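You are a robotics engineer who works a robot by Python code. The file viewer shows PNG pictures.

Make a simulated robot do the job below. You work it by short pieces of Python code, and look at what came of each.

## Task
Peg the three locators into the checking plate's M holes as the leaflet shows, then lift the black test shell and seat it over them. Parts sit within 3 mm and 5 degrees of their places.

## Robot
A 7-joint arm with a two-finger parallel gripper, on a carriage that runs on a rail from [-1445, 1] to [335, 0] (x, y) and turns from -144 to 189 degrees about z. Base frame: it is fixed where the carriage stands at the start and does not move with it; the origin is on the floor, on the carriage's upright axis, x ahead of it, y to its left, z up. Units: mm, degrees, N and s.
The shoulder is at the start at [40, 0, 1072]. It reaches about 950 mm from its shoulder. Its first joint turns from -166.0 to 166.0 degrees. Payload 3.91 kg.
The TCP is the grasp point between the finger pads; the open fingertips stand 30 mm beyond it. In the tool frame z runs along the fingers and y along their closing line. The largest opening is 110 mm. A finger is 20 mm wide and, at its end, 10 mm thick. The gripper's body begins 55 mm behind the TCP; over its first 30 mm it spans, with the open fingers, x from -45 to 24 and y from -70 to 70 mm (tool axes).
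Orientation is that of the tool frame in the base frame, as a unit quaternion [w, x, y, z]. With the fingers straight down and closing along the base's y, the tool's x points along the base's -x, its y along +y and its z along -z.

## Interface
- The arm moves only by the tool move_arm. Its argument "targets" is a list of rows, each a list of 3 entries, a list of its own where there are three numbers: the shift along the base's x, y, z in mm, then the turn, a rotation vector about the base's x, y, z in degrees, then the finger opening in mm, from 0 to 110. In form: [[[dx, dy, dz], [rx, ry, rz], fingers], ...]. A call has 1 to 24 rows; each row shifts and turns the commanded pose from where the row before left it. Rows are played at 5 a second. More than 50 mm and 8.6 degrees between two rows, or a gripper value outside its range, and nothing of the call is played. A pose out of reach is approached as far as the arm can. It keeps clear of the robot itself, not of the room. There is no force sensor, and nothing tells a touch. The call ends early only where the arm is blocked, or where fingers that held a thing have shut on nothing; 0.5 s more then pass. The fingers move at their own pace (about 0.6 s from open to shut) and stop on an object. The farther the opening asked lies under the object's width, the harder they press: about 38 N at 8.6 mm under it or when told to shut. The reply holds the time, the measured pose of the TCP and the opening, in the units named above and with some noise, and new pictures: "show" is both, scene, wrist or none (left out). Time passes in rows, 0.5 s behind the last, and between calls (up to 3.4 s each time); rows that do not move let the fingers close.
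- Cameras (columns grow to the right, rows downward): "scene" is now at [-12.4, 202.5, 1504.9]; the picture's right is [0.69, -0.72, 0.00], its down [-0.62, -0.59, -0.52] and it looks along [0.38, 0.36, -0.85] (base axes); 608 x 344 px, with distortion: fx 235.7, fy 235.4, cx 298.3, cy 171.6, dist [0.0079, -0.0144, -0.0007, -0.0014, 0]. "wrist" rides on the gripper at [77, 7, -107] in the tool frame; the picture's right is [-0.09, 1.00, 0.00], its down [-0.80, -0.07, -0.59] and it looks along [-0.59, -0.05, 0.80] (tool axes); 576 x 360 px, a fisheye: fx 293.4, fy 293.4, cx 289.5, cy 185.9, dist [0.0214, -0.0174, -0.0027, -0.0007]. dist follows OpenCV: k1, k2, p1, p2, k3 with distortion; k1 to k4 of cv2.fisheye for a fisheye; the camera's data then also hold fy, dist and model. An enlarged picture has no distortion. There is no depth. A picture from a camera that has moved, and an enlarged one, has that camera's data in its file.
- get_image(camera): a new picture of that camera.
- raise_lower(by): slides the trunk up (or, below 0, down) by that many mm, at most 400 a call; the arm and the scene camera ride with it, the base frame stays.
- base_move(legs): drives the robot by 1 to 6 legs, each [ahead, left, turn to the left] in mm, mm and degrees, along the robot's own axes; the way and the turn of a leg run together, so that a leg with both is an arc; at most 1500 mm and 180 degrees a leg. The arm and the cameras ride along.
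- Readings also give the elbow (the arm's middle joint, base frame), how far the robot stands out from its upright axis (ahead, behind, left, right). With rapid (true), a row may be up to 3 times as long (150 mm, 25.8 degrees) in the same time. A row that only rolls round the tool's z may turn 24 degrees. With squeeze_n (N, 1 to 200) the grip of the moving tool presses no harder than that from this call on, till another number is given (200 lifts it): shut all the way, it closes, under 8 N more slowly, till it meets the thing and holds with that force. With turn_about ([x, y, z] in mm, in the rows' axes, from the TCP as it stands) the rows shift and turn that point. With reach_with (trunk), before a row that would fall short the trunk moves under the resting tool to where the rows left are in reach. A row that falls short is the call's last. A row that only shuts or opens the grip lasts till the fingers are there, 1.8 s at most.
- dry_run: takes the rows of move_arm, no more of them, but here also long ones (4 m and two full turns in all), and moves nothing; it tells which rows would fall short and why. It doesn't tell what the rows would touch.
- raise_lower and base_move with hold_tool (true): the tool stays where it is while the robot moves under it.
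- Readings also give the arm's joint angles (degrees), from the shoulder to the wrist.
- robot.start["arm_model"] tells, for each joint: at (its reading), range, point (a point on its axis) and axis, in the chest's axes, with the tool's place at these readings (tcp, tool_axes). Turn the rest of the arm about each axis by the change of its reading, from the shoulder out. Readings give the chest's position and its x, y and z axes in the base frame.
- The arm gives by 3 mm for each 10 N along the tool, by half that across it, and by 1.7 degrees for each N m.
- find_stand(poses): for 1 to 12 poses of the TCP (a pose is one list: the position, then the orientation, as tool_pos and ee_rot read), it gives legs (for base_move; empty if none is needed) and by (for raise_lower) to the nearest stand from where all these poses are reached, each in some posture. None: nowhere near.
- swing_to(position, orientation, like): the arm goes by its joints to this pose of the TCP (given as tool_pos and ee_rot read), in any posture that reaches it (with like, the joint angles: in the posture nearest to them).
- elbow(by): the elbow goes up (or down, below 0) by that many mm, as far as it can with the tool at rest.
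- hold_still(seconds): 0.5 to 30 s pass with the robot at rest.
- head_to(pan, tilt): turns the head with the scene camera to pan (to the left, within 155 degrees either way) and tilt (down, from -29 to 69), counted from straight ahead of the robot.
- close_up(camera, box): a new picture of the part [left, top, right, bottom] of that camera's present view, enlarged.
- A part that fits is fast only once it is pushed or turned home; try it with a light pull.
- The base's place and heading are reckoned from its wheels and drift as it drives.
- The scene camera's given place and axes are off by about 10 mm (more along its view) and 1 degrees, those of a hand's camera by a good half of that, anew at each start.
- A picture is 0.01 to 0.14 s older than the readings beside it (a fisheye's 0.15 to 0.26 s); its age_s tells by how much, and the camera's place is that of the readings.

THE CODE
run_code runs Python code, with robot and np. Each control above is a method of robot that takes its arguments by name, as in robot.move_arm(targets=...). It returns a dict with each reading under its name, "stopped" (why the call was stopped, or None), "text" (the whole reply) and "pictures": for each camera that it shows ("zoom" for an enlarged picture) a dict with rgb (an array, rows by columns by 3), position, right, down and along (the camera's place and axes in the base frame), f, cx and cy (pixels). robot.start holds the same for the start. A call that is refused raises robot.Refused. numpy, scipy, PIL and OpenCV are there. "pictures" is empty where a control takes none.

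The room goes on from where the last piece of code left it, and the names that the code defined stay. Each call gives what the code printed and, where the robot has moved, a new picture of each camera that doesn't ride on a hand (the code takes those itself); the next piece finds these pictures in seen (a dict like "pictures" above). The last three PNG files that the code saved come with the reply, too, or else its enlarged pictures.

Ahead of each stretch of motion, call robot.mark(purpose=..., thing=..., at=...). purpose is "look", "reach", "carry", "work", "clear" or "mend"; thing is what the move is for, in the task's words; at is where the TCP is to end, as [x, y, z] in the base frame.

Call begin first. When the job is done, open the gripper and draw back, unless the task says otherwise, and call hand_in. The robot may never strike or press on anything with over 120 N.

Request:
begin()

```text
The code runs in /workdir/runs/start0.
clock: 0.0
tool_pos: [540.5, 65.9, 1129.9]
ee_rot: [0.001, 0.0, 1.0, 0.0]
gripper_width: 110.0
joint angles: [-23.8, 19.1, -20.8, 91.6, 7.1, 70.5, 1.7]
elbow: [190.3, 49.5, 1418.2]
trunk travel left (down, up): [-517.0, 73.0]
robot x, y, heading: [-1.1, 2.5, 0.3]
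stands out: [587.0, 1655.0, 281.0, 209.0]
chest position: [-0.1, 0.3, 1071.2]
chest axes: [[1.0, 0.0, 0.0], [0.0, 1.0, 0.0], [0.0, 0.0, 1.0]]
head pan, tilt: [43.7, 58.6]
at 0 s; pictures: scene
```

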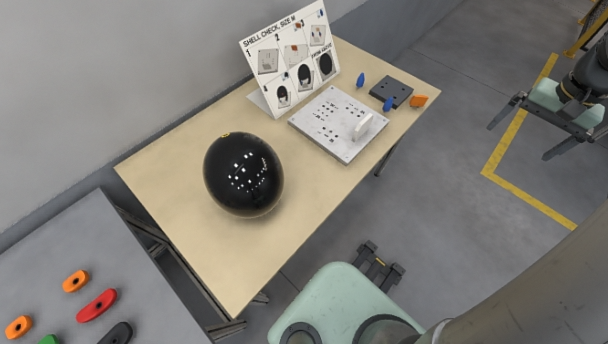

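```python
from PIL import Image
import cv2, json
def save(p,name,scale=1):
    im=Image.fromarray(np.asarray(p['rgb']).astype(np.uint8))
    if scale!=1: im=im.resize((int(im.width*scale),int(im.height*scale)),Image.LANCZOS)
    im.save(name)
def info(p):
    return {k:(v if k!='rgb' else np.asarray(v).shape) for k,v in p.items()}
print({k:v for k,v in robot.start.items() if k!='pictures'})
print(info(robot.start['pictures']['scene']))
r=robot.close_up(camera='scene',box=[230,0,350,125]); z1=r['pictures']['zoom']; print(info(z1)); save(z1,'leaflet.png')
r=robot.close_up(camera='scene',box=[280,60,440,170]); z2=r['pictures']['zoom']; print(info(z2)); save(z2,'plate.png')
r=robot.close_up(camera='scene',box=[185,120,305,230]); z3=r['pictures']['zoom']; print(info(z3)); save(z3,'shell.png')
```

```text
{'stopped': None, 'text': 'clock: 0.0\ntool_pos: [540.5, 65.9, 1129.9]\nee_rot: [0.001, 0.0, 1.0, 0.0]\ngripper_width: 110.0\njoint angles: [-23.8, 19.1, -20.8, 91.6, 7.1, 70.5, 1.7]\nelbow: [190.3, 49.5, 1418.2]\ntrunk travel left (down, up): [-517.0, 73.0]\nrobot x, y, heading: [-1.1, 2.5, 0.3]\nstands out: [587.0, 1655.0, 281.0, 209.0]\nchest position: [-0.1, 0.3, 1071.2]\nchest axes: [[1.0, 0.0, 0.0], [0.0, 1.0, 0.0], [0.0, 0.0, 1.0]]\nhead pan, tilt: [43.7, 58.6]', 'clock': 0.0, 'tool_pos': [540.5, 65.9, 1129.9], 'ee_rot': [0.001, 0.0, 1.0, 0.0], 'gripper_width': 110.0, 'joint angles': [-23.8, 19.1, -20.8, 91.6, 7.1, 70.5, 1.7], 'elbow': [190.3, 49.5, 1418.2], 'trunk travel left (down, up)': [-517.0, 73.0], 'robot x, y, heading': [-1.1, 2.5, 0.3], 'stands out': [587.0, 1655.0, 281.0, 209.0], 'chest position': [-0.1, 0.3, 1071.2], 'chest axes': [[1.0, 0.0, 0.0], [0.0, 1.0, 0.0], [0.0, 0.0, 1.0]], 'head pan, tilt': [43.7, 58.6], 'arm_model': {'at': [-23.79, 19.1, -20.76,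 91.62, 7.07, 70.52, 1.7], 'range': [[-164.0, 164.0], [-84.0, 118.0], [-147.0, 147.0], [2.0, 147.0], [-164.0, 164.0], [-115.0, 115.0], [-172.0, 172.0]], 'point': [[40.0, 0.0, -160.0], [40.0, 0.0, 0.0], [74.1, 15.0, 107.7], [189.7, 51.4, 347.5], [310.7, 59.7, 344.6], [541.4, 66.6, 263.2], [541.5, 66.6, 193.2]], 'axis': [[0.0, 0.0, -1.0], [-0.4034, 0.915, 0.0], [0.2994, 0.132, 0.945], [-0.0707, 0.9907, -0.116], [0.9426, 0.0283, -0.3326], [-0.03, 0.9996, 0.0001], [0.0009, 0.0002, -1.0]], 'slides': [False, False, False, False, False, False, False], 'tcp': [541.6, 66.6, 58.2], 'tool_axes': [[-1.0, -0.0004, -0.0009], [-0.0004, 1.0, 0.0002], [0.0009, 0.0002, -1.0]]}}
{'position': array([ -12.4,  202.5, 1504.9]), 'right': array([ 0.6903, -0.7235,  0.    ]), 'down': array([-0.6174, -0.589 , -0.5213]), 'along': array([ 0.3772,  0.3599, -0.8533]), 'f': 235.7, 'cx': 298.3, 'cy': 171.6, 'fy': 235.4, 'dist': array([ 0.0079, -0.0144, -0.0007, -0.0014,  0.    ]), 'model': 'radial', 'age_s': 0.101, 'rgb': (344, 608, 3)}
{'position': array([ -12.4,  202.5, 1504.9]), 'right': array([ 0.6903, -0.7235,  0.    ]), 'down': array([-0.6174, -0.589 , -0.5213]), 'along': array([ 0.3772,  0.3599, -0.8533]), 'f': 651.1, 'cx': 326.3, 'cy': 474.2, 'age_s': 0.101, 'rgb': (346, 608, 3)}
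{'position': array([ -12.4,  202.5, 1504.9]), 'right': array([ 0.6903, -0.7235,  0.    ]), 'down': array([-0.6174, -0.589 , -0.5213]), 'along': array([ 0.3772,  0.3599, -0.8533]), 'f': 738.9, 'cx': 110.0, 'cy': 350.4, 'age_s': 0.101, 'rgb': (346, 608, 3)}
{'position': array([ -12.4,  202.5, 1504.9]), 'right': array([ 0.6903, -0.7235,  0.    ]), 'down': array([-0.6174, -0.589 , -0.5213]), 'along': array([ 0.3772,  0.3599, -0.8533]), 'f': 740.2, 'cx': 470.7, 'cy': 162.0, 'age_s': 0.101, 'rgb': (346, 608, 3)}
at 0 s; pictures: leaflet.png, plate.png, shell.png
```

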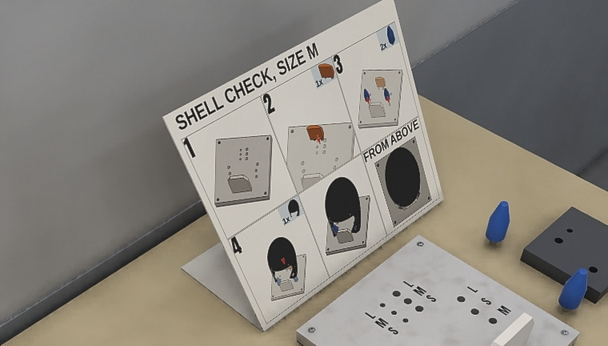

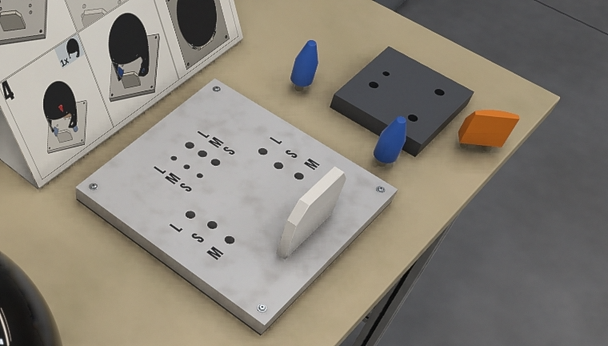

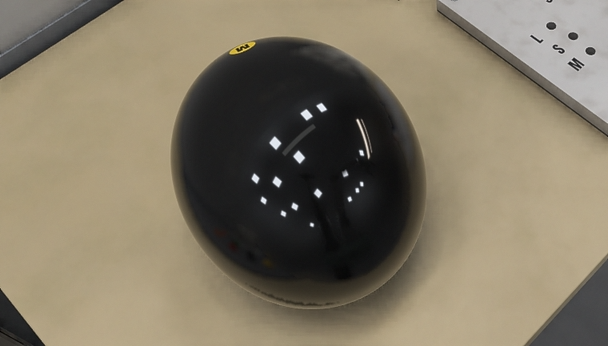

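```python
def zoom(cam,cx,cy,w,name=None,scale=2):
    h=w*346/608
    r=robot.close_up(camera=cam,box=[cx-w/2,cy-h/2,cx+w/2,cy+h/2]); z=r['pictures']['zoom']
    if name: save(z,name,scale)
    return z
za=zoom('scene',300,35,80,'a.png'); print(info(za))
zb=zoom('scene',300,75,80,'b.png')
zc=zoom('scene',275,80,90,'c.png')
```

```text
{'position': array([ -12.4,  202.5, 1504.9]), 'right': array([ 0.6903, -0.7235,  0.    ]), 'down': array([-0.6174, -0.589 , -0.5213]), 'along': array([ 0.3772,  0.3599, -0.8533]), 'f': 1779.5, 'cx': 289.8, 'cy': 1203.3, 'age_s': 0.101, 'rgb': (346, 608, 3)}
at 0 s; pictures: a.png, b.png, c.png
```

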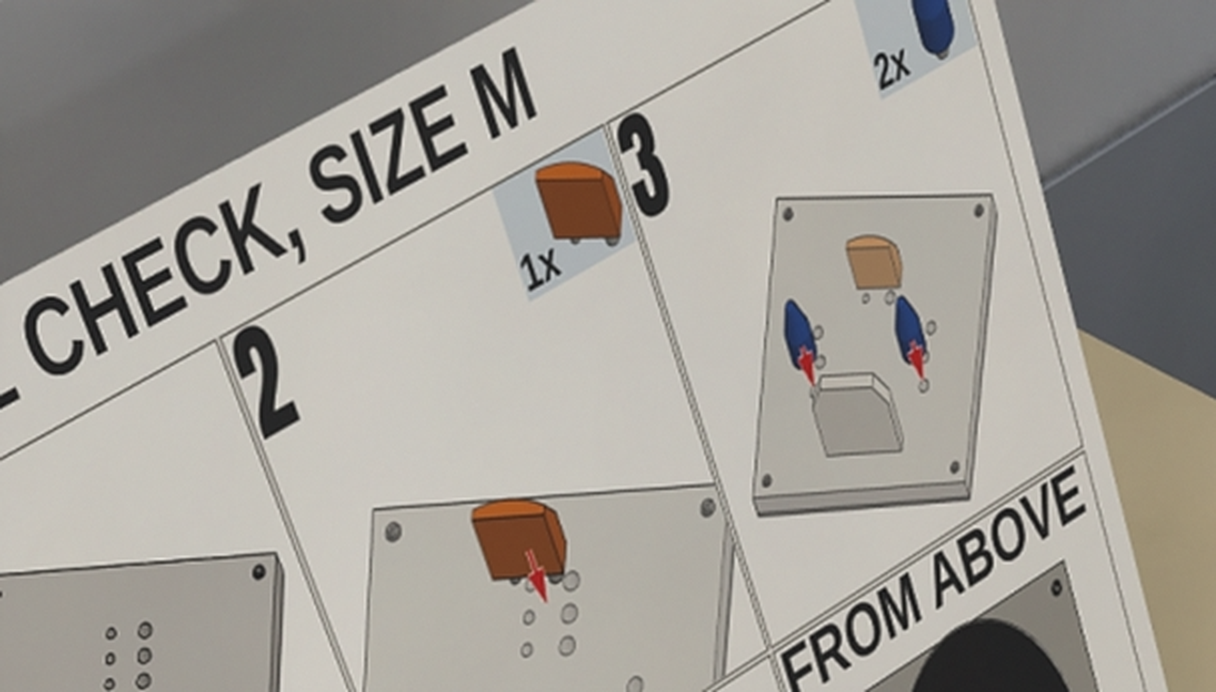

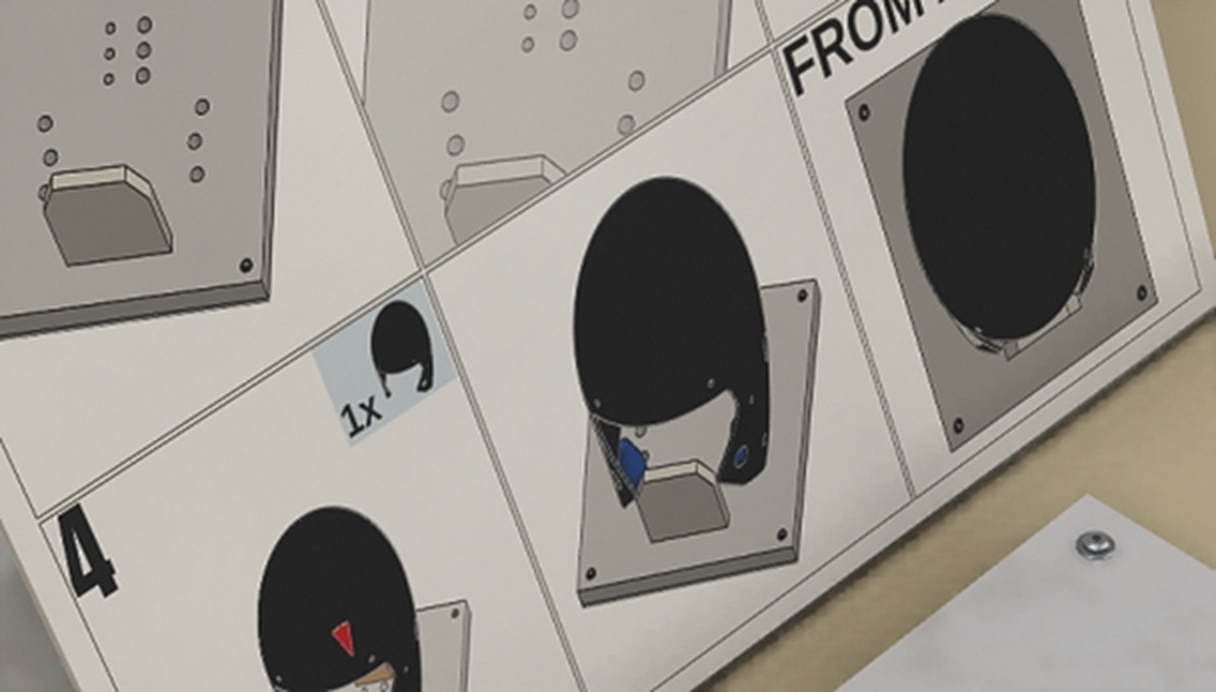

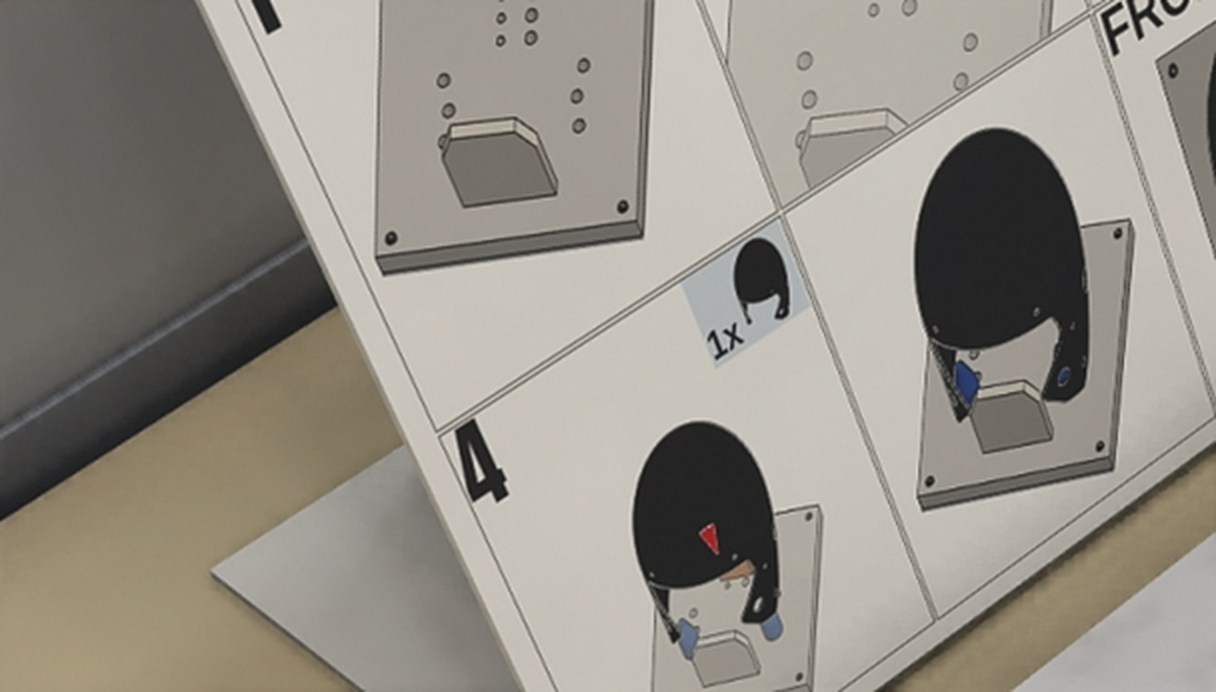

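```python
za=zoom('scene',392,92,90,'a.png')
zb=zoom('scene',338,122,110,'b.png')
w0=robot.get_image(camera='wrist')['pictures']['wrist']; print(info(w0)); save(w0,'c.png',2)
```

```text
{'position': array([ 465.7,   72.4, 1237. ]), 'right': array([ 0.088 ,  0.9962, -0.0019]), 'down': array([ 0.8005, -0.0696,  0.5954]), 'along': array([ 0.5929, -0.054 , -0.8035]), 'f': 293.4, 'cx': 289.5, 'cy': 185.9, 'fy': 293.4, 'dist': array([ 0.0214, -0.0174, -0.0027, -0.0007]), 'model': 'fisheye', 'age_s': 0.219, 'rgb': (360, 576, 3)}
at 0 s; pictures: a.png, b.png, c.png
```

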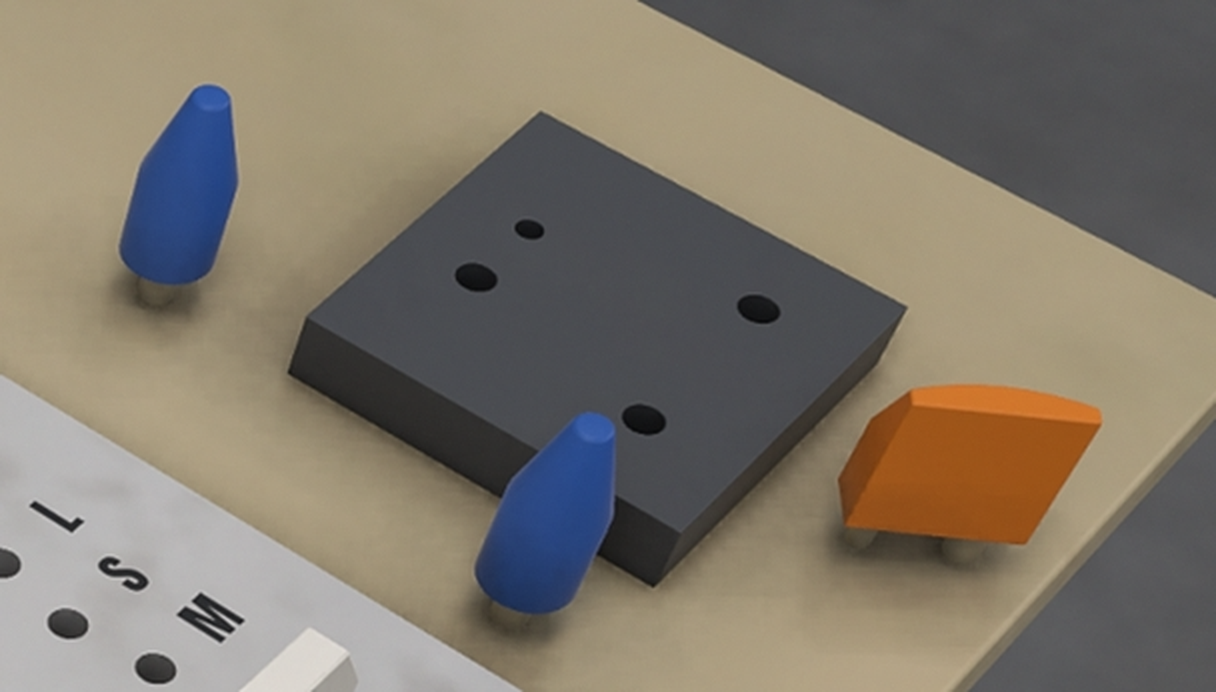

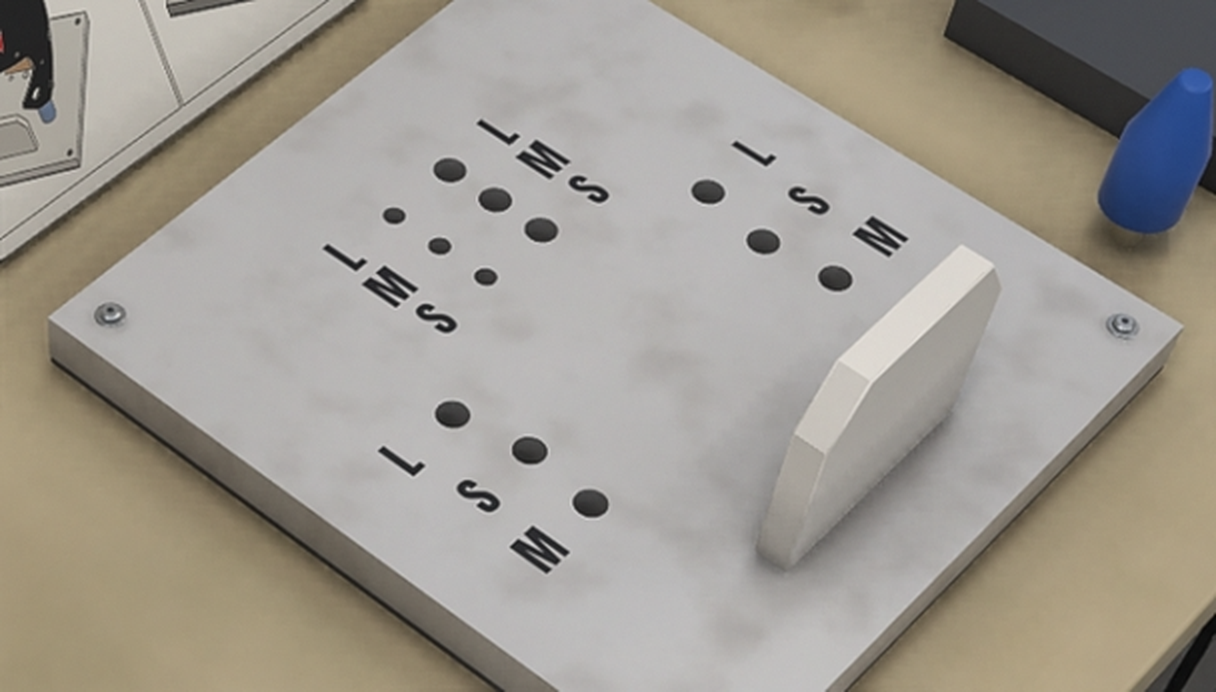

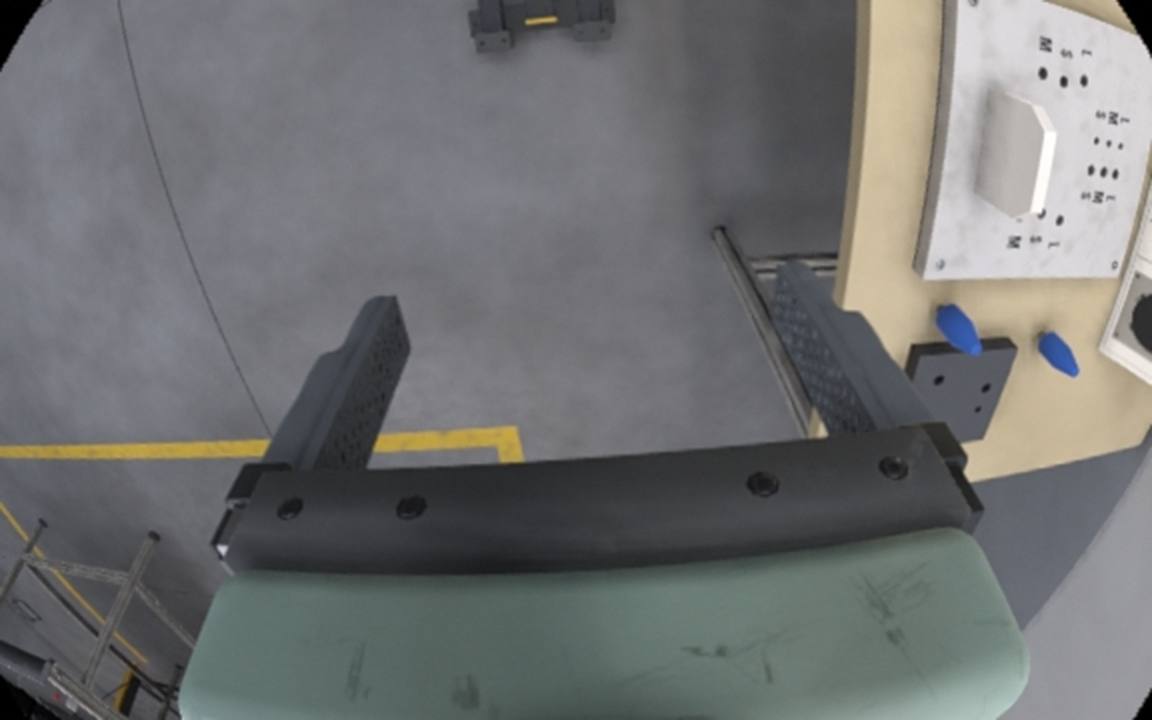

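```python
def zoomw(cx,cy,w,name=None,scale=2):
    h=w*360/576
    r=robot.close_up(camera='wrist',box=[cx-w/2,cy-h/2,cx+w/2,cy+h/2]); z=r['pictures']['zoom']
    if name: save(z,name,scale)
    return z
wa=zoomw(500,70,150,'a.png'); print(info(wa))
wb=zoomw(500,170,150,'b.png'); print(info(wb))
S_parts=za; S_plate=zb
```

```text
{'position': array([ 465.7,   72.4, 1237. ]), 'right': array([ 0.088 ,  0.9962, -0.0019]), 'down': array([ 0.8005, -0.0696,  0.5954]), 'along': array([ 0.5929, -0.054 , -0.8035]), 'f': 305.2, 'cx': -78.7, 'cy': 654.3, 'age_s': 0.219, 'rgb': (576, 576, 3)}
{'position': array([ 465.7,   72.4, 1237. ]), 'right': array([ 0.088 ,  0.9962, -0.0019]), 'down': array([ 0.8005, -0.0696,  0.5954]), 'along': array([ 0.5929, -0.054 , -0.8035]), 'f': 570.2, 'cx': -283.0, 'cy': 336.6, 'age_s': 0.219, 'rgb': (576, 576, 3)}
at 0 s; pictures: a.png, b.png
```

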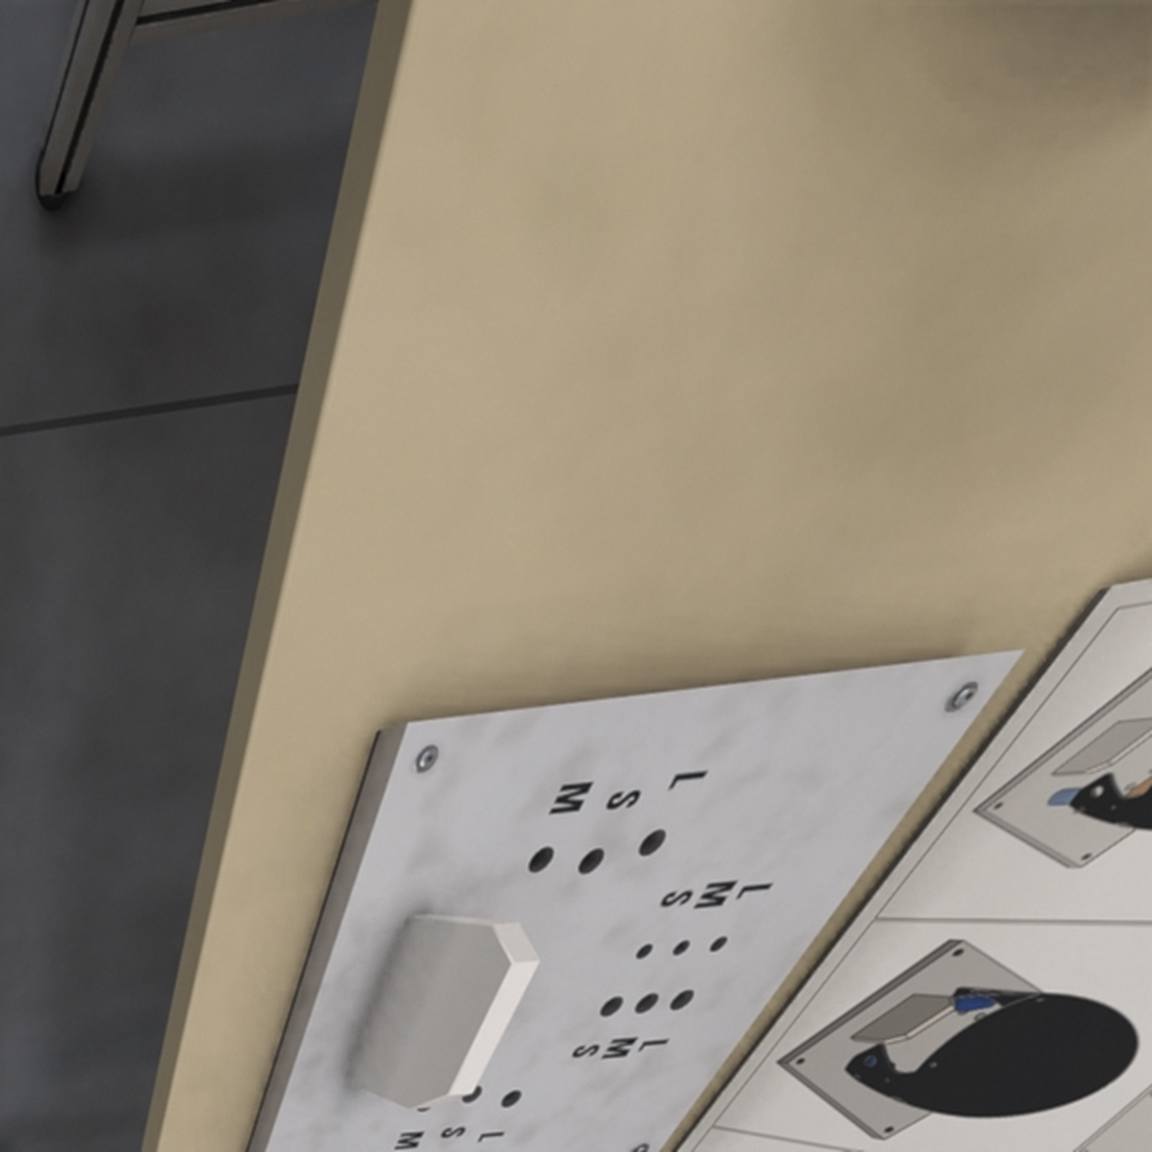

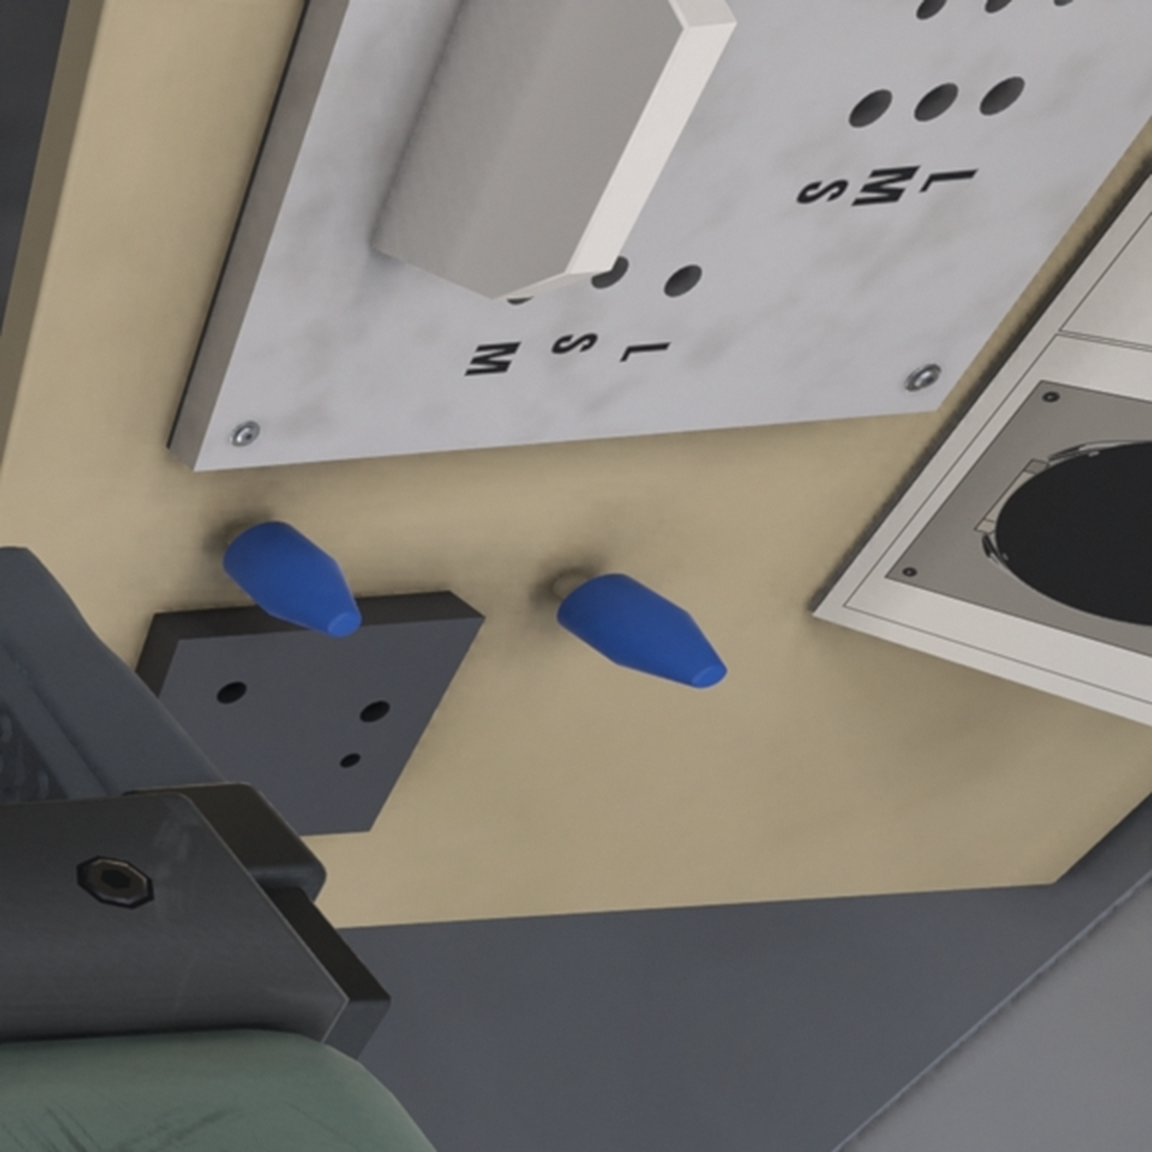

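```python
from scipy.spatial.transform import Rotation as Rot
from scipy.optimize import least_squares
np.set_printoptions(precision=2,suppress=True,linewidth=150)
def axes(p): return np.array([p['right'],p['down'],p['along']],float).T
def ray(p,u,v,s=1):
    # u,v in a picture saved with scale s
    u=(u+0.5)/s-0.5; v=(v+0.5)/s-0.5
    fy=p.get('fy',p['f'])
    K=np.array([[p['f'],0,p['cx']],[0,fy,p['cy']],[0,0,1.]])
    if p.get('model')=='fisheye':
        x,y=cv2.fisheye.undistortPoints(np.array([[[u,v]]],float),K,np.array(p['dist'],float))[0,0]
    elif p.get('model')=='radial':
        x,y=cv2.undistortPoints(np.array([[[u,v]]],float),K,np.array(p['dist'],float))[0,0]
    else:
        x=(u-p['cx'])/p['f']; y=(v-p['cy'])/fy
    d=axes(p)@np.array([x,y,1.]); return np.array(p['position'],float),d/np.linalg.norm(d)
def proj(p,X,s=1):
    X=np.atleast_2d(np.array(X,float)); c=(X-np.array(p['position']))@axes(p)
    fy=p.get('fy',p['f'])
    K=np.array([[p['f'],0,p['cx']],[0,fy,p['cy']],[0,0,1.]])
    if p.get('model')=='fisheye':
        uv=cv2.fisheye.projectPoints(c[None],np.zeros(3),np.zeros(3),K,np.array(p['dist'],float))[0].reshape(-1,2)
    elif p.get('model')=='radial':
        uv=cv2.projectPoints(c,np.zeros(3),np.zeros(3),K,np.array(p['dist'],float))[0].reshape(-1,2)
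    else:
        uv=c[:,:2]/c[:,2:]*[p['f'],fy]+[p['cx'],p['cy']]
    return (uv+0.5)*s-0.5
def tri(rays):
    A=np.zeros((3,3));b=np.zeros(3)
    for o,d in rays:
        M=np.eye(3)-np.outer(d,d);A+=M;b+=M@o
    X=np.linalg.solve(A,b)
    return X,[round(float(np.linalg.norm(np.cross(X-o,d))),2) for o,d in rays]
def onz(p,u,v,z,s=1):
    o,d=ray(p,u,v,s); return o+d*(z-o[2])/d[2]
pairs={'ML':(S_plate,590,503,wa,541,859),'SL':(S_plate,529,450,wa,591,860),'LL':(S_plate,452,413,wa,652,842),
'Msmall':(S_plate,439,246,wa,681,948),'Mbig':(S_plate,495,199,wb,936,101),'LR':(S_plate,708,191,wb,683,280),
'scrBL':(S_plate,110,313,wa,961,696),'scrFR':(S_plate,1123,324,wb,245,433),'cFR':(S_plate,1184,327,wb,194,471),'cBL':(S_plate,49,317,wa,1023,650),
'b1top':(S_parts,593,426,wb,343,624),'b2top':(S_parts,210,97,wb,709,675),'h1':(S_parts,643,419,wb,231,692),'h2':(S_parts,475,277,wb,374,711),'h3':(S_parts,529,229,wb,350,760),
'hc':(S_parts,308,317,wb,485,617),'hcb':(S_parts,289,372,wb,449,591)}
T0={}
for k,(p,u,v,q,a,b) in pairs.items():
    X,e=tri([ray(p,u,v,2),ray(q,a,b,2)]);T0[k]=X;print(k,X,e)
```

```text
ML [509.64 495.08 792.  ] [13.69, 13.69]
SL [513.11 525.8  791.78] [14.15, 14.15]
LL [507.41 556.9  791.3 ] [14.39, 14.39]
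Msmall [567.58 615.52 789.38] [14.56, 14.56]
Mbig [600.02 615.73 789.75] [14.98, 14.98]
LR [659.87 560.5  789.28] [14.68, 14.68]
scrBL [456.68 678.78 791.  ] [15.28, 15.28]
scrFR [710.42 407.84 790.83] [14.0, 14.0]
cFR [727.37 391.97 789.02] [13.22, 13.22]
cBL [440.81 694.64 789.95] [14.96, 14.96]
b1top [780.81 443.09 838.94] [13.42, 13.42]
b2top [825.79 617.09 838.79] [14.89, 14.89]
h1 [863.5  453.98 781.81] [14.2, 14.2]
h2 [884.33 532.78 781.19] [14.72, 14.72]
h3 [919.06 533.89 780.34] [14.62, 14.62]
hc [825.24 560.15 784.41] [14.63, 14.63]
hcb [825.61 560.35 760.65] [15.1, 15.1]
at 0 s; pictures: none, as the robot has not moved
```

```python
def gam(p,name,g=0.5,scale=2):
    a=(np.asarray(p['rgb'])/255.)**g*255
    im=Image.fromarray(a.astype(np.uint8)); im=im.resize((im.width*scale,im.height*scale),Image.LANCZOS); im.save(name)
def zoomavg(cam,box,n=4):
    zs=[robot.close_up(camera=cam,box=box)['pictures']['zoom'] for i in range(n)]
    z=dict(zs[0]); z['rgb']=np.mean([np.asarray(q['rgb'],float) for q in zs],0)
    for k in ['position','right','down','along']: z[k]=np.mean([q[k] for q in zs],0)
    return z
S_shell0=zoomavg('scene',[195,125,295,225]); gam(S_shell0,'a.png')
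z=zoomavg('scene',[200,120,280,165]); gam(z,'b.png')
S_hand0=zoomavg('scene',[478,80,608,170]); gam(S_hand0,'c.png',0.8)
print(info(S_hand0))
```

```text
{'position': array([ -12.4,  202.5, 1504.9]), 'right': array([ 0.69, -0.72,  0.  ]), 'down': array([-0.62, -0.59, -0.52]), 'along': array([ 0.38,  0.36, -0.85]), 'f': 859.8, 'cx': -620.7, 'cy': 350.5, 'age_s': 0.101, 'rgb': (346, 608, 3)}
at 0 s; pictures: a.png, b.png, c.png
```

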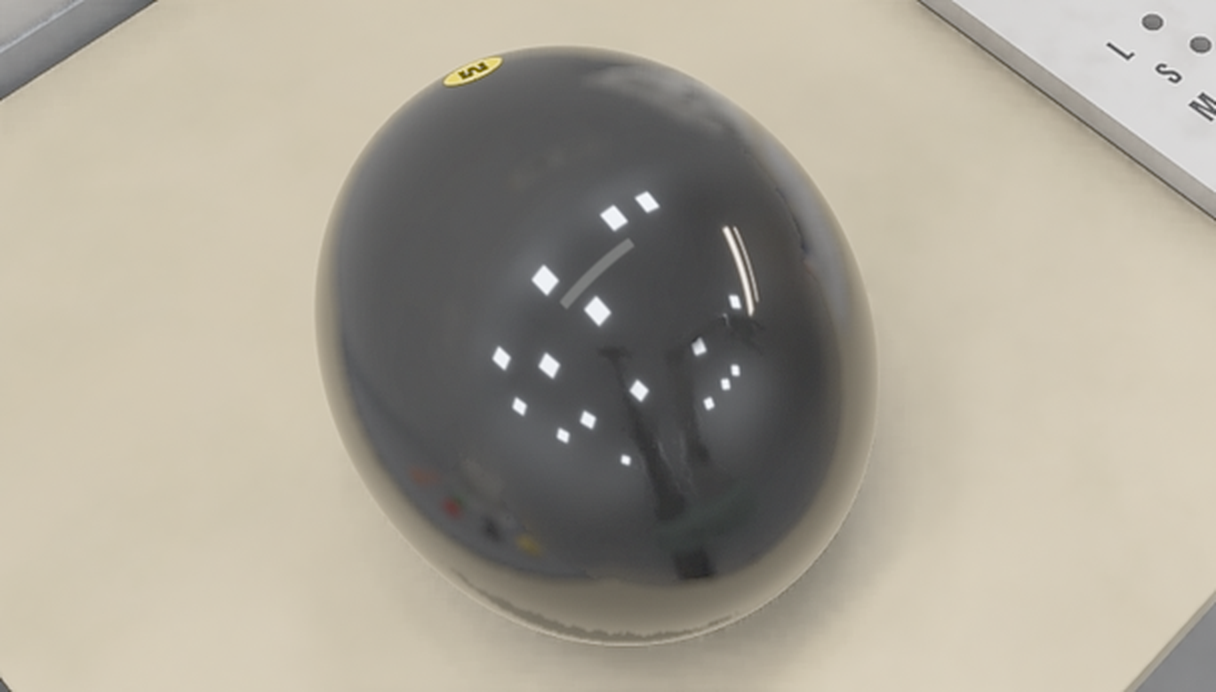

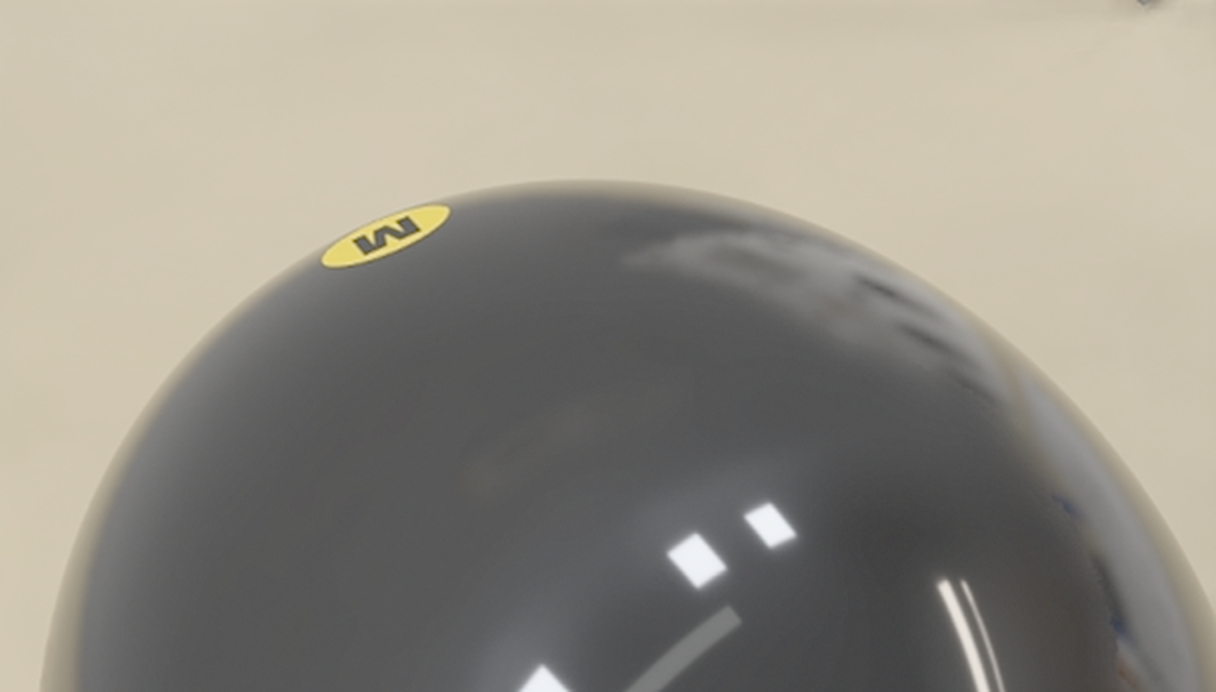

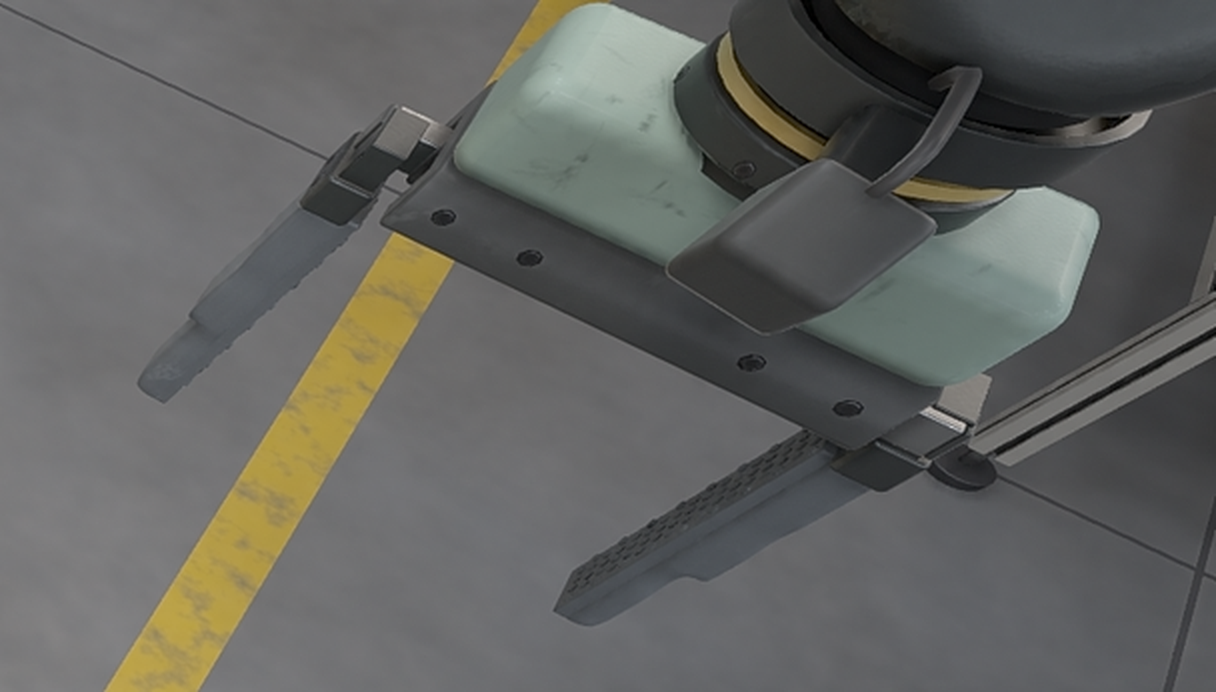

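```python
def zat(cam,X,mag=6,n=1,base=None):
    # zoom around 3D point (uncorrected) or pixel
    if len(X)==3:
        p=base or robot.get_image(camera=cam)['pictures'][cam]
        u,v=proj(cor(p,cam) if 'cor' in globals() else p,X)[0]
    else: u,v=X
    if cam=='scene': w=608/mag;h=344/mag;W,H=608,344
    else: w=h=576/mag;W,H=576,360
    box=[max(0,u-w/2),max(0,v-h/2),min(W,u+w/2),min(H,v+h/2)]
    z=zoomavg(cam,[float(b) for b in box],n); z['cam']=cam
    return z
W_fl=zat('wrist',(175,205),4); gam(W_fl,'a.png',0.7); print(info(W_fl))
W_fr=zat('wrist',(420,190),4); gam(W_fr,'b.png',0.7); print(info(W_fr))
for i in range(3):
    r=robot.get_image(camera='wrist'); print({k:v for k,v in r.items() if k not in('pictures',)})
```

```text
{'position': array([ 465.7,   72.4, 1237. ]), 'right': array([ 0.09,  1.  , -0.  ]), 'down': array([ 0.8 , -0.07,  0.6 ]), 'along': array([ 0.59, -0.05, -0.8 ]), 'f': 935.6, 'cx': 712.5, 'cy': 212.1, 'age_s': 0.219, 'rgb': (576, 576, 3), 'cam': 'wrist'}
{'position': array([ 465.7,   72.4, 1237. ]), 'right': array([ 0.09,  1.  , -0.  ]), 'down': array([ 0.8 , -0.07,  0.6 ]), 'along': array([ 0.59, -0.05, -0.8 ]), 'f': 899.0, 'cx': -181.8, 'cy': 271.7, 'age_s': 0.219, 'rgb': (576, 576, 3), 'cam': 'wrist'}
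{'stopped': None, 'text': 'taken', 'taken': ''}
{'stopped': None, 'text': 'taken', 'taken': ''}
{'stopped': None, 'text': 'taken', 'taken': ''}
at 0 s; pictures: a.png, b.png
```

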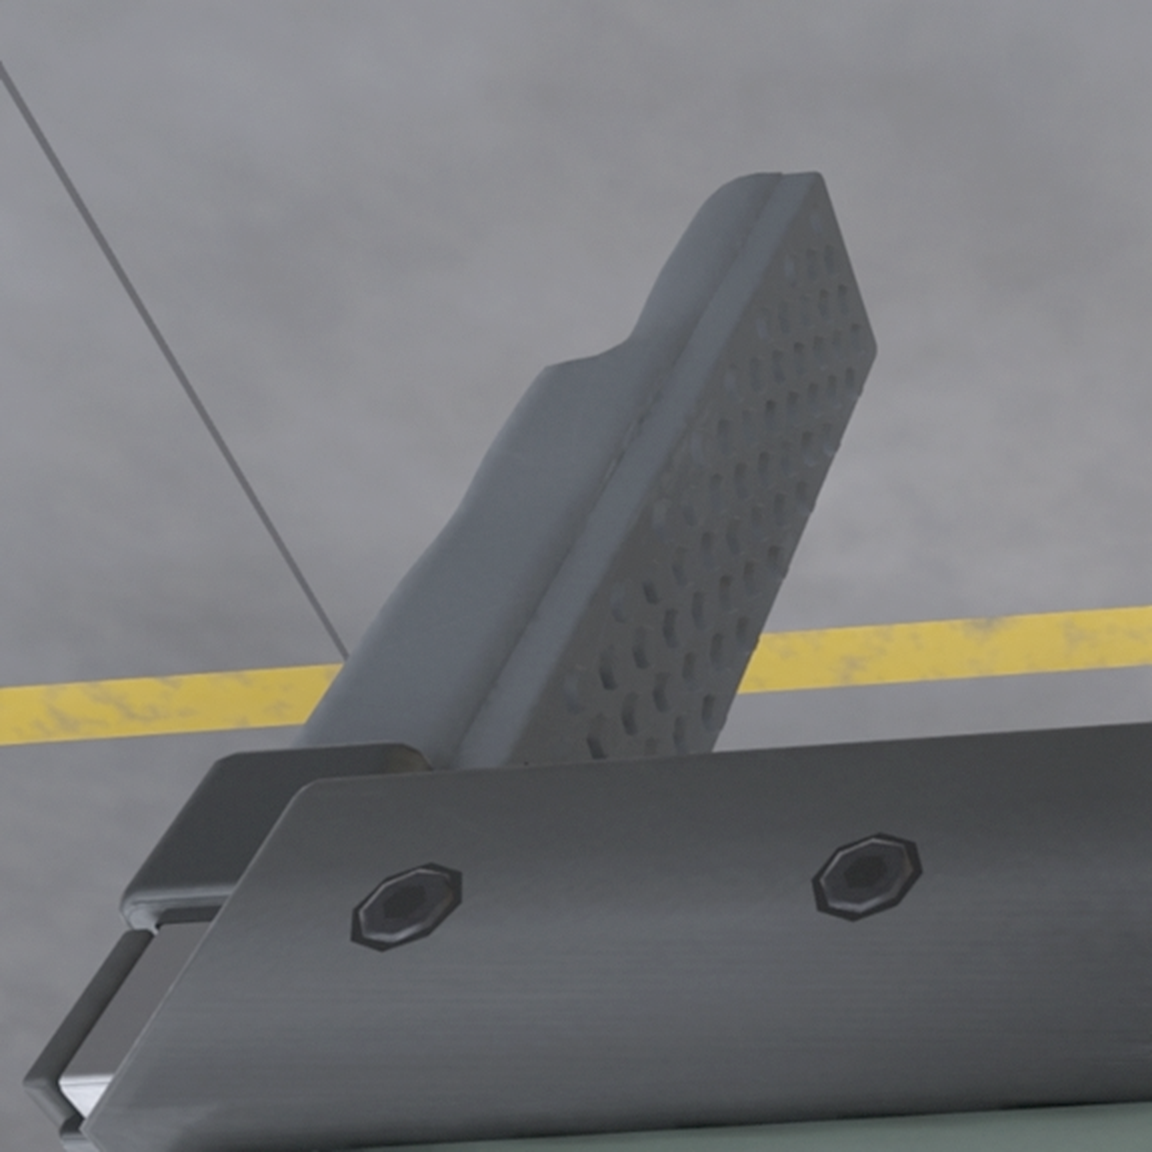

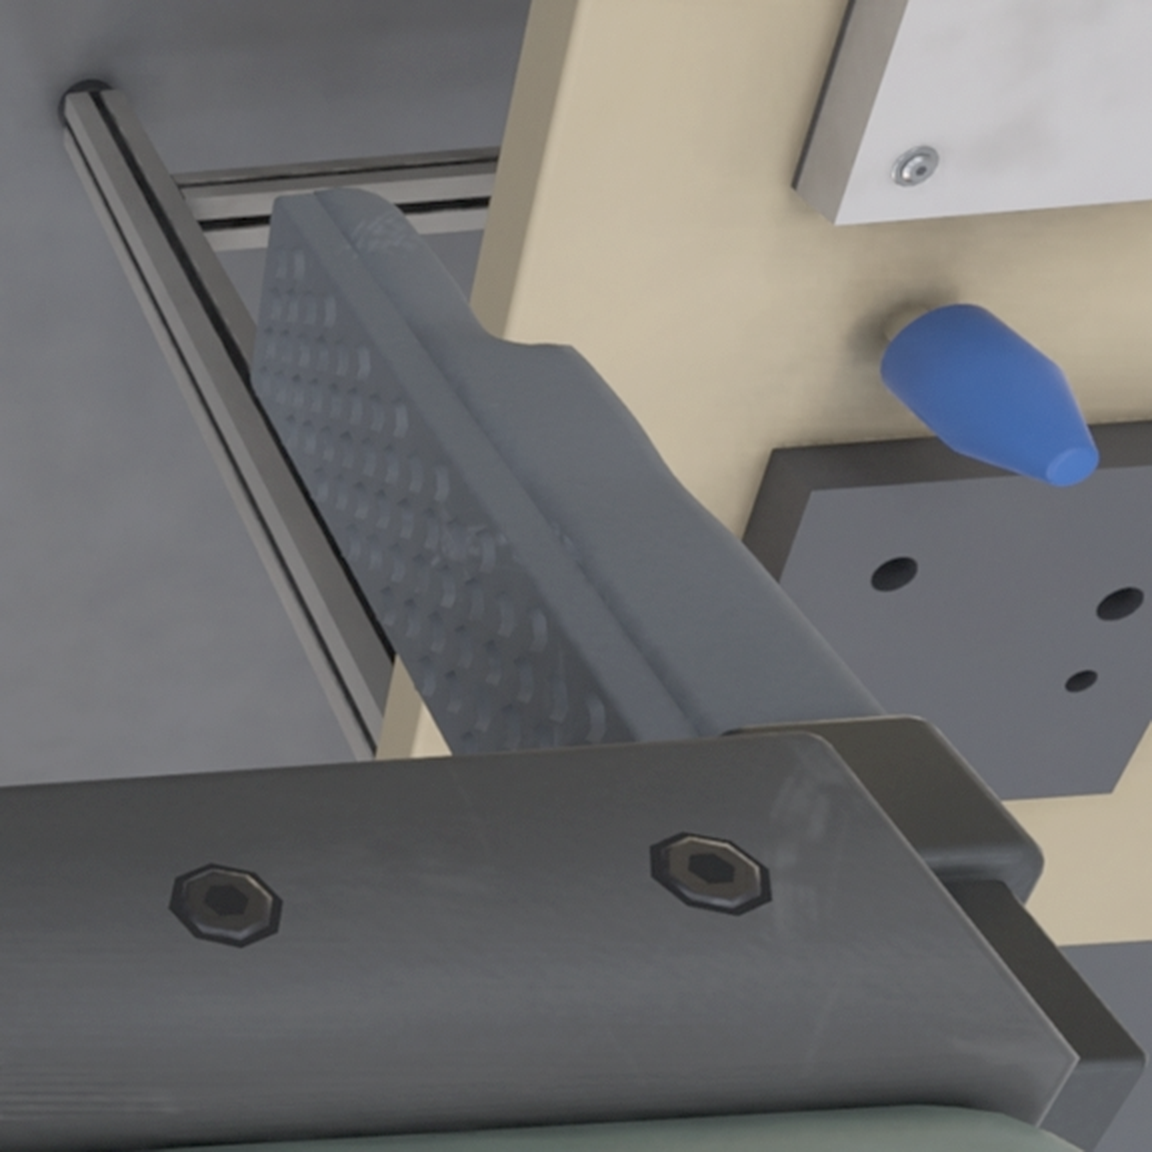

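```python
def q2R(q): return Rot.from_quat([q[1],q[2],q[3],q[0]]).as_matrix()
def R2q(R):
    x,y,z,w=Rot.from_matrix(R).as_quat(); return [float(w),float(x),float(y),float(z)]
def blob(p,uv,rad,dark=True,dbg=False):
    # subpixel ellipse of a dark hole near uv (native px)
    g=np.asarray(p['rgb'],float).mean(2); g=cv2.GaussianBlur(g,(0,0),0.6)
    from scipy.ndimage import map_coordinates,label
    u,v=uv; R=int(rad*2.0)+2
    x0,y0=max(0,int(u)-R),max(0,int(v)-R); sub=g[y0:int(v)+R+1,x0:int(u)+R+1]
    if sub.size<25: return None
    bg=np.percentile(sub,75); lo=np.percentile(sub,2); th=lo+0.62*(bg-lo)
    lab,n=label(sub<th); best=None
    for i in range(1,n+1):
        ys,xs=np.nonzero(lab==i)
        if len(xs)<0.5*rad*rad: continue
        d=np.hypot(xs.mean()+x0-u,ys.mean()+y0-v)
        if best is None or d<best[0]: best=(d,xs.mean()+x0,ys.mean()+y0)
    if best is None: return None
    c=np.array(best[1:]); pts=[]
    for a in np.linspace(0,2*np.pi,48,endpoint=False):
        t=np.arange(0,rad*2,0.1); d=np.array([np.cos(a),np.sin(a)])
        pr=map_coordinates(g,[c[1]+t*d[1],c[0]+t*d[0]],order=1,mode='nearest')
        i=np.argmax(pr>th)
        if i<3: continue
        l=pr[max(0,i-25)]; h=pr[min(len(pr)-1,i+22)]; m=(l+h)/2
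        j=max(0,i-25)+np.argmax(pr[max(0,i-25):]>m)
        pts.append(c+d*(t[j]-0.05))
    if len(pts)<30: return None
    pts=np.array(pts,np.float32); (cx,cy),(a,b),an=cv2.fitEllipse(pts)
    ca,sa=np.cos(np.radians(an)),np.sin(np.radians(an)); q=(pts-[cx,cy])@np.array([[ca,-sa],[sa,ca]])
    res=np.std(np.hypot(q[:,0]/a*2,q[:,1]/b*2)-1)*(a+b)/4
    return np.array([cx,cy]),(a,b),res
OBS=[]  # (view id, cam, pic(no rgb), name, uv native, sigma px)
VIEW={} # id -> readings
def addobs(view,cam,p,name,u,v,s=1,sig=0.7):
    q={k:v_ for k,v_ in p.items() if k!='rgb'}
    OBS.append((view,cam,q,name,np.array([(u+.5)/s-.5,(v+.5)/s-.5]),sig))
VIEW[0]=dict(r=robot.start,stand=0,w=w0)
sp={'ML':(590,503),'SL':(529,450),'LL':(452,413),'Ls':(394,215),'Ms':(439,246),'Ss':(485,276),'Lb':(449,170),'Mb':(495,199),'Sb':(541,229),'LR':(708,191),'SR':(763,241),'MR':(835,278)}
for k,(u,v) in sp.items():
    b=blob(S_plate,(u/2,v/2),6 if k[1]=='s' else 8); print(k,b[0]*2+.5,np.array(b[1]),round(b[2],2)); addobs(0,'scene',S_plate,k,*b[0],sig=0.3)
for k,(u,v) in {'h1':(643,419),'h2':(475,277),'h3':(529,229),'h4':(758,308)}.items():
    b=blob(S_parts,(u/2,v/2),7 if k=='h3' else 9); print(k,b[0]*2+.5,np.array(b[1]),round(b[2],2)); addobs(0,'scene',S_parts,k,*b[0],sig=0.3)
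for p,d,rad in [(wa,{'ML':(541,859),'SL':(591,860),'LL':(652,842),'Ss':(644,951),'Ms':(681,948),'Ls':(718,944)},5),(wb,{'Sb':(870,107),'Mb':(936,101),'Lb':(1002,95),'LR':(683,280)},9),(W_fr,{'h1':(893,573),'h2':(1119,603),'h3':(1081,681)},9)]:
  for k,(u,v) in d.items():
    b=blob(p,(u/2,v/2),rad); print(k,b[0]*2+.5,np.array(b[1]),round(b[2],2)); addobs(0,'wrist',p,k,*b[0],sig=0.3)
for k in ['scrBL','scrFR','cFR','cBL','b1top','b2top','hc','hcb']:
    p,u,v,q,a,b=pairs[k]; addobs(0,'scene',p,k,u,v,2); addobs(0,'wrist',q,k,a,b,2)
for k,(u,v) in {'T_tipLn':(821,172),'T_tipLf':(878,352),'T_sLo':(406,906),'T_sLi':(866,876),'T_cL':(307,780),'T_dL':(83,1130)}.items(): addobs(0,'wrist',W_fl,k,u,v,2,1.0)
for k,(u,v) in {'T_tipRn':(274,197),'T_tipRf':(252,380),'T_sRo':(711,873),'T_sRi':(226,905),'T_cR':(820,731),'T_dR':(1078,1057)}.items(): addobs(0,'wrist',W_fr,k,u,v,2,1.0)
for k,(u,v) in {'T_sRo':(443,217),'T_sRi':(529,257),'T_sLi':(751,362),'T_sLo':(848,408),'T_tipLn':(553,610),'T_tipLf':(571,571),'T_tipRn':(165,403),'T_cR':(381,223),'T_cL':(853,449)}.items(): addobs(0,'scene',S_hand0,k,u,v,2,0.8)
S_y=zat('scene',(490,175),6); save(S_y,'a.png',2)
W_y=zat('wrist',(250,215),6); save(W_y,'b.png',2)
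```

```text
ML [590.29 502.92] [13.73 17.88] 0.06
SL [529.26 450.22] [13.56 17.76] 0.05
LL [452.23 414.13] [13.38 17.45] 0.06
Ls [393.78 215.36] [ 8.04 11.04] 0.05
Ms [439.29 245.72] [ 8.28 11.31] 0.05
Ss [485.37 276.54] [ 8.38 11.3 ] 0.05
Lb [449.4  169.82] [11.86 16.3 ] 0.05
Mb [494.86 199.51] [11.97 16.57] 0.05
Sb [540.82 229.6 ] [12.09 16.7 ] 0.05
LR [707.7  191.51] [11.73 16.56] 0.04
SR [762.93 241.28] [12.12 16.78] 0.04
MR [834.92 278.08] [12.36 17.02] 0.04
h1 [643.46 419.33] [14.46 22.22] 0.08
h2 [475.57 277.2 ] [13.66 21.24] 0.1
h3 [529.05 229.15] [ 9.36 14.78] 0.05
h4 [758.04 308.89] [13.63 21.73] 0.06
ML [540.73 859.28] [ 7.96 15.45] 0.04
SL [590.81 860.9 ] [ 7.73 15.72] 0.06
LL [651.91 842.34] [ 7.82 16.46] 0.06
Ss [643.96 950.94] [4.35 9.41] 0.05
Ms [680.78 947.37] [4.31 9.43] 0.06
Ls [717.96 943.64] [4.25 9.97] 0.08
Sb [870.14 108.1 ] [12.32 25.52] 0.06
Mb [935.75 101.92] [12.26 25.99] 0.05
Lb [1001.63   95.61] [12.11 26.57] 0.06
LR [682.53 280.46] [11.18 21.63] 0.05
h1 [893.84 573.88] [14.7  24.92] 0.06
h2 [1119.7  603.7] [13.7  25.33] 0.07
h3 [1080.71  680.77] [ 9.07 17.1 ] 0.06
at 0 s; pictures: a.png, b.png
```

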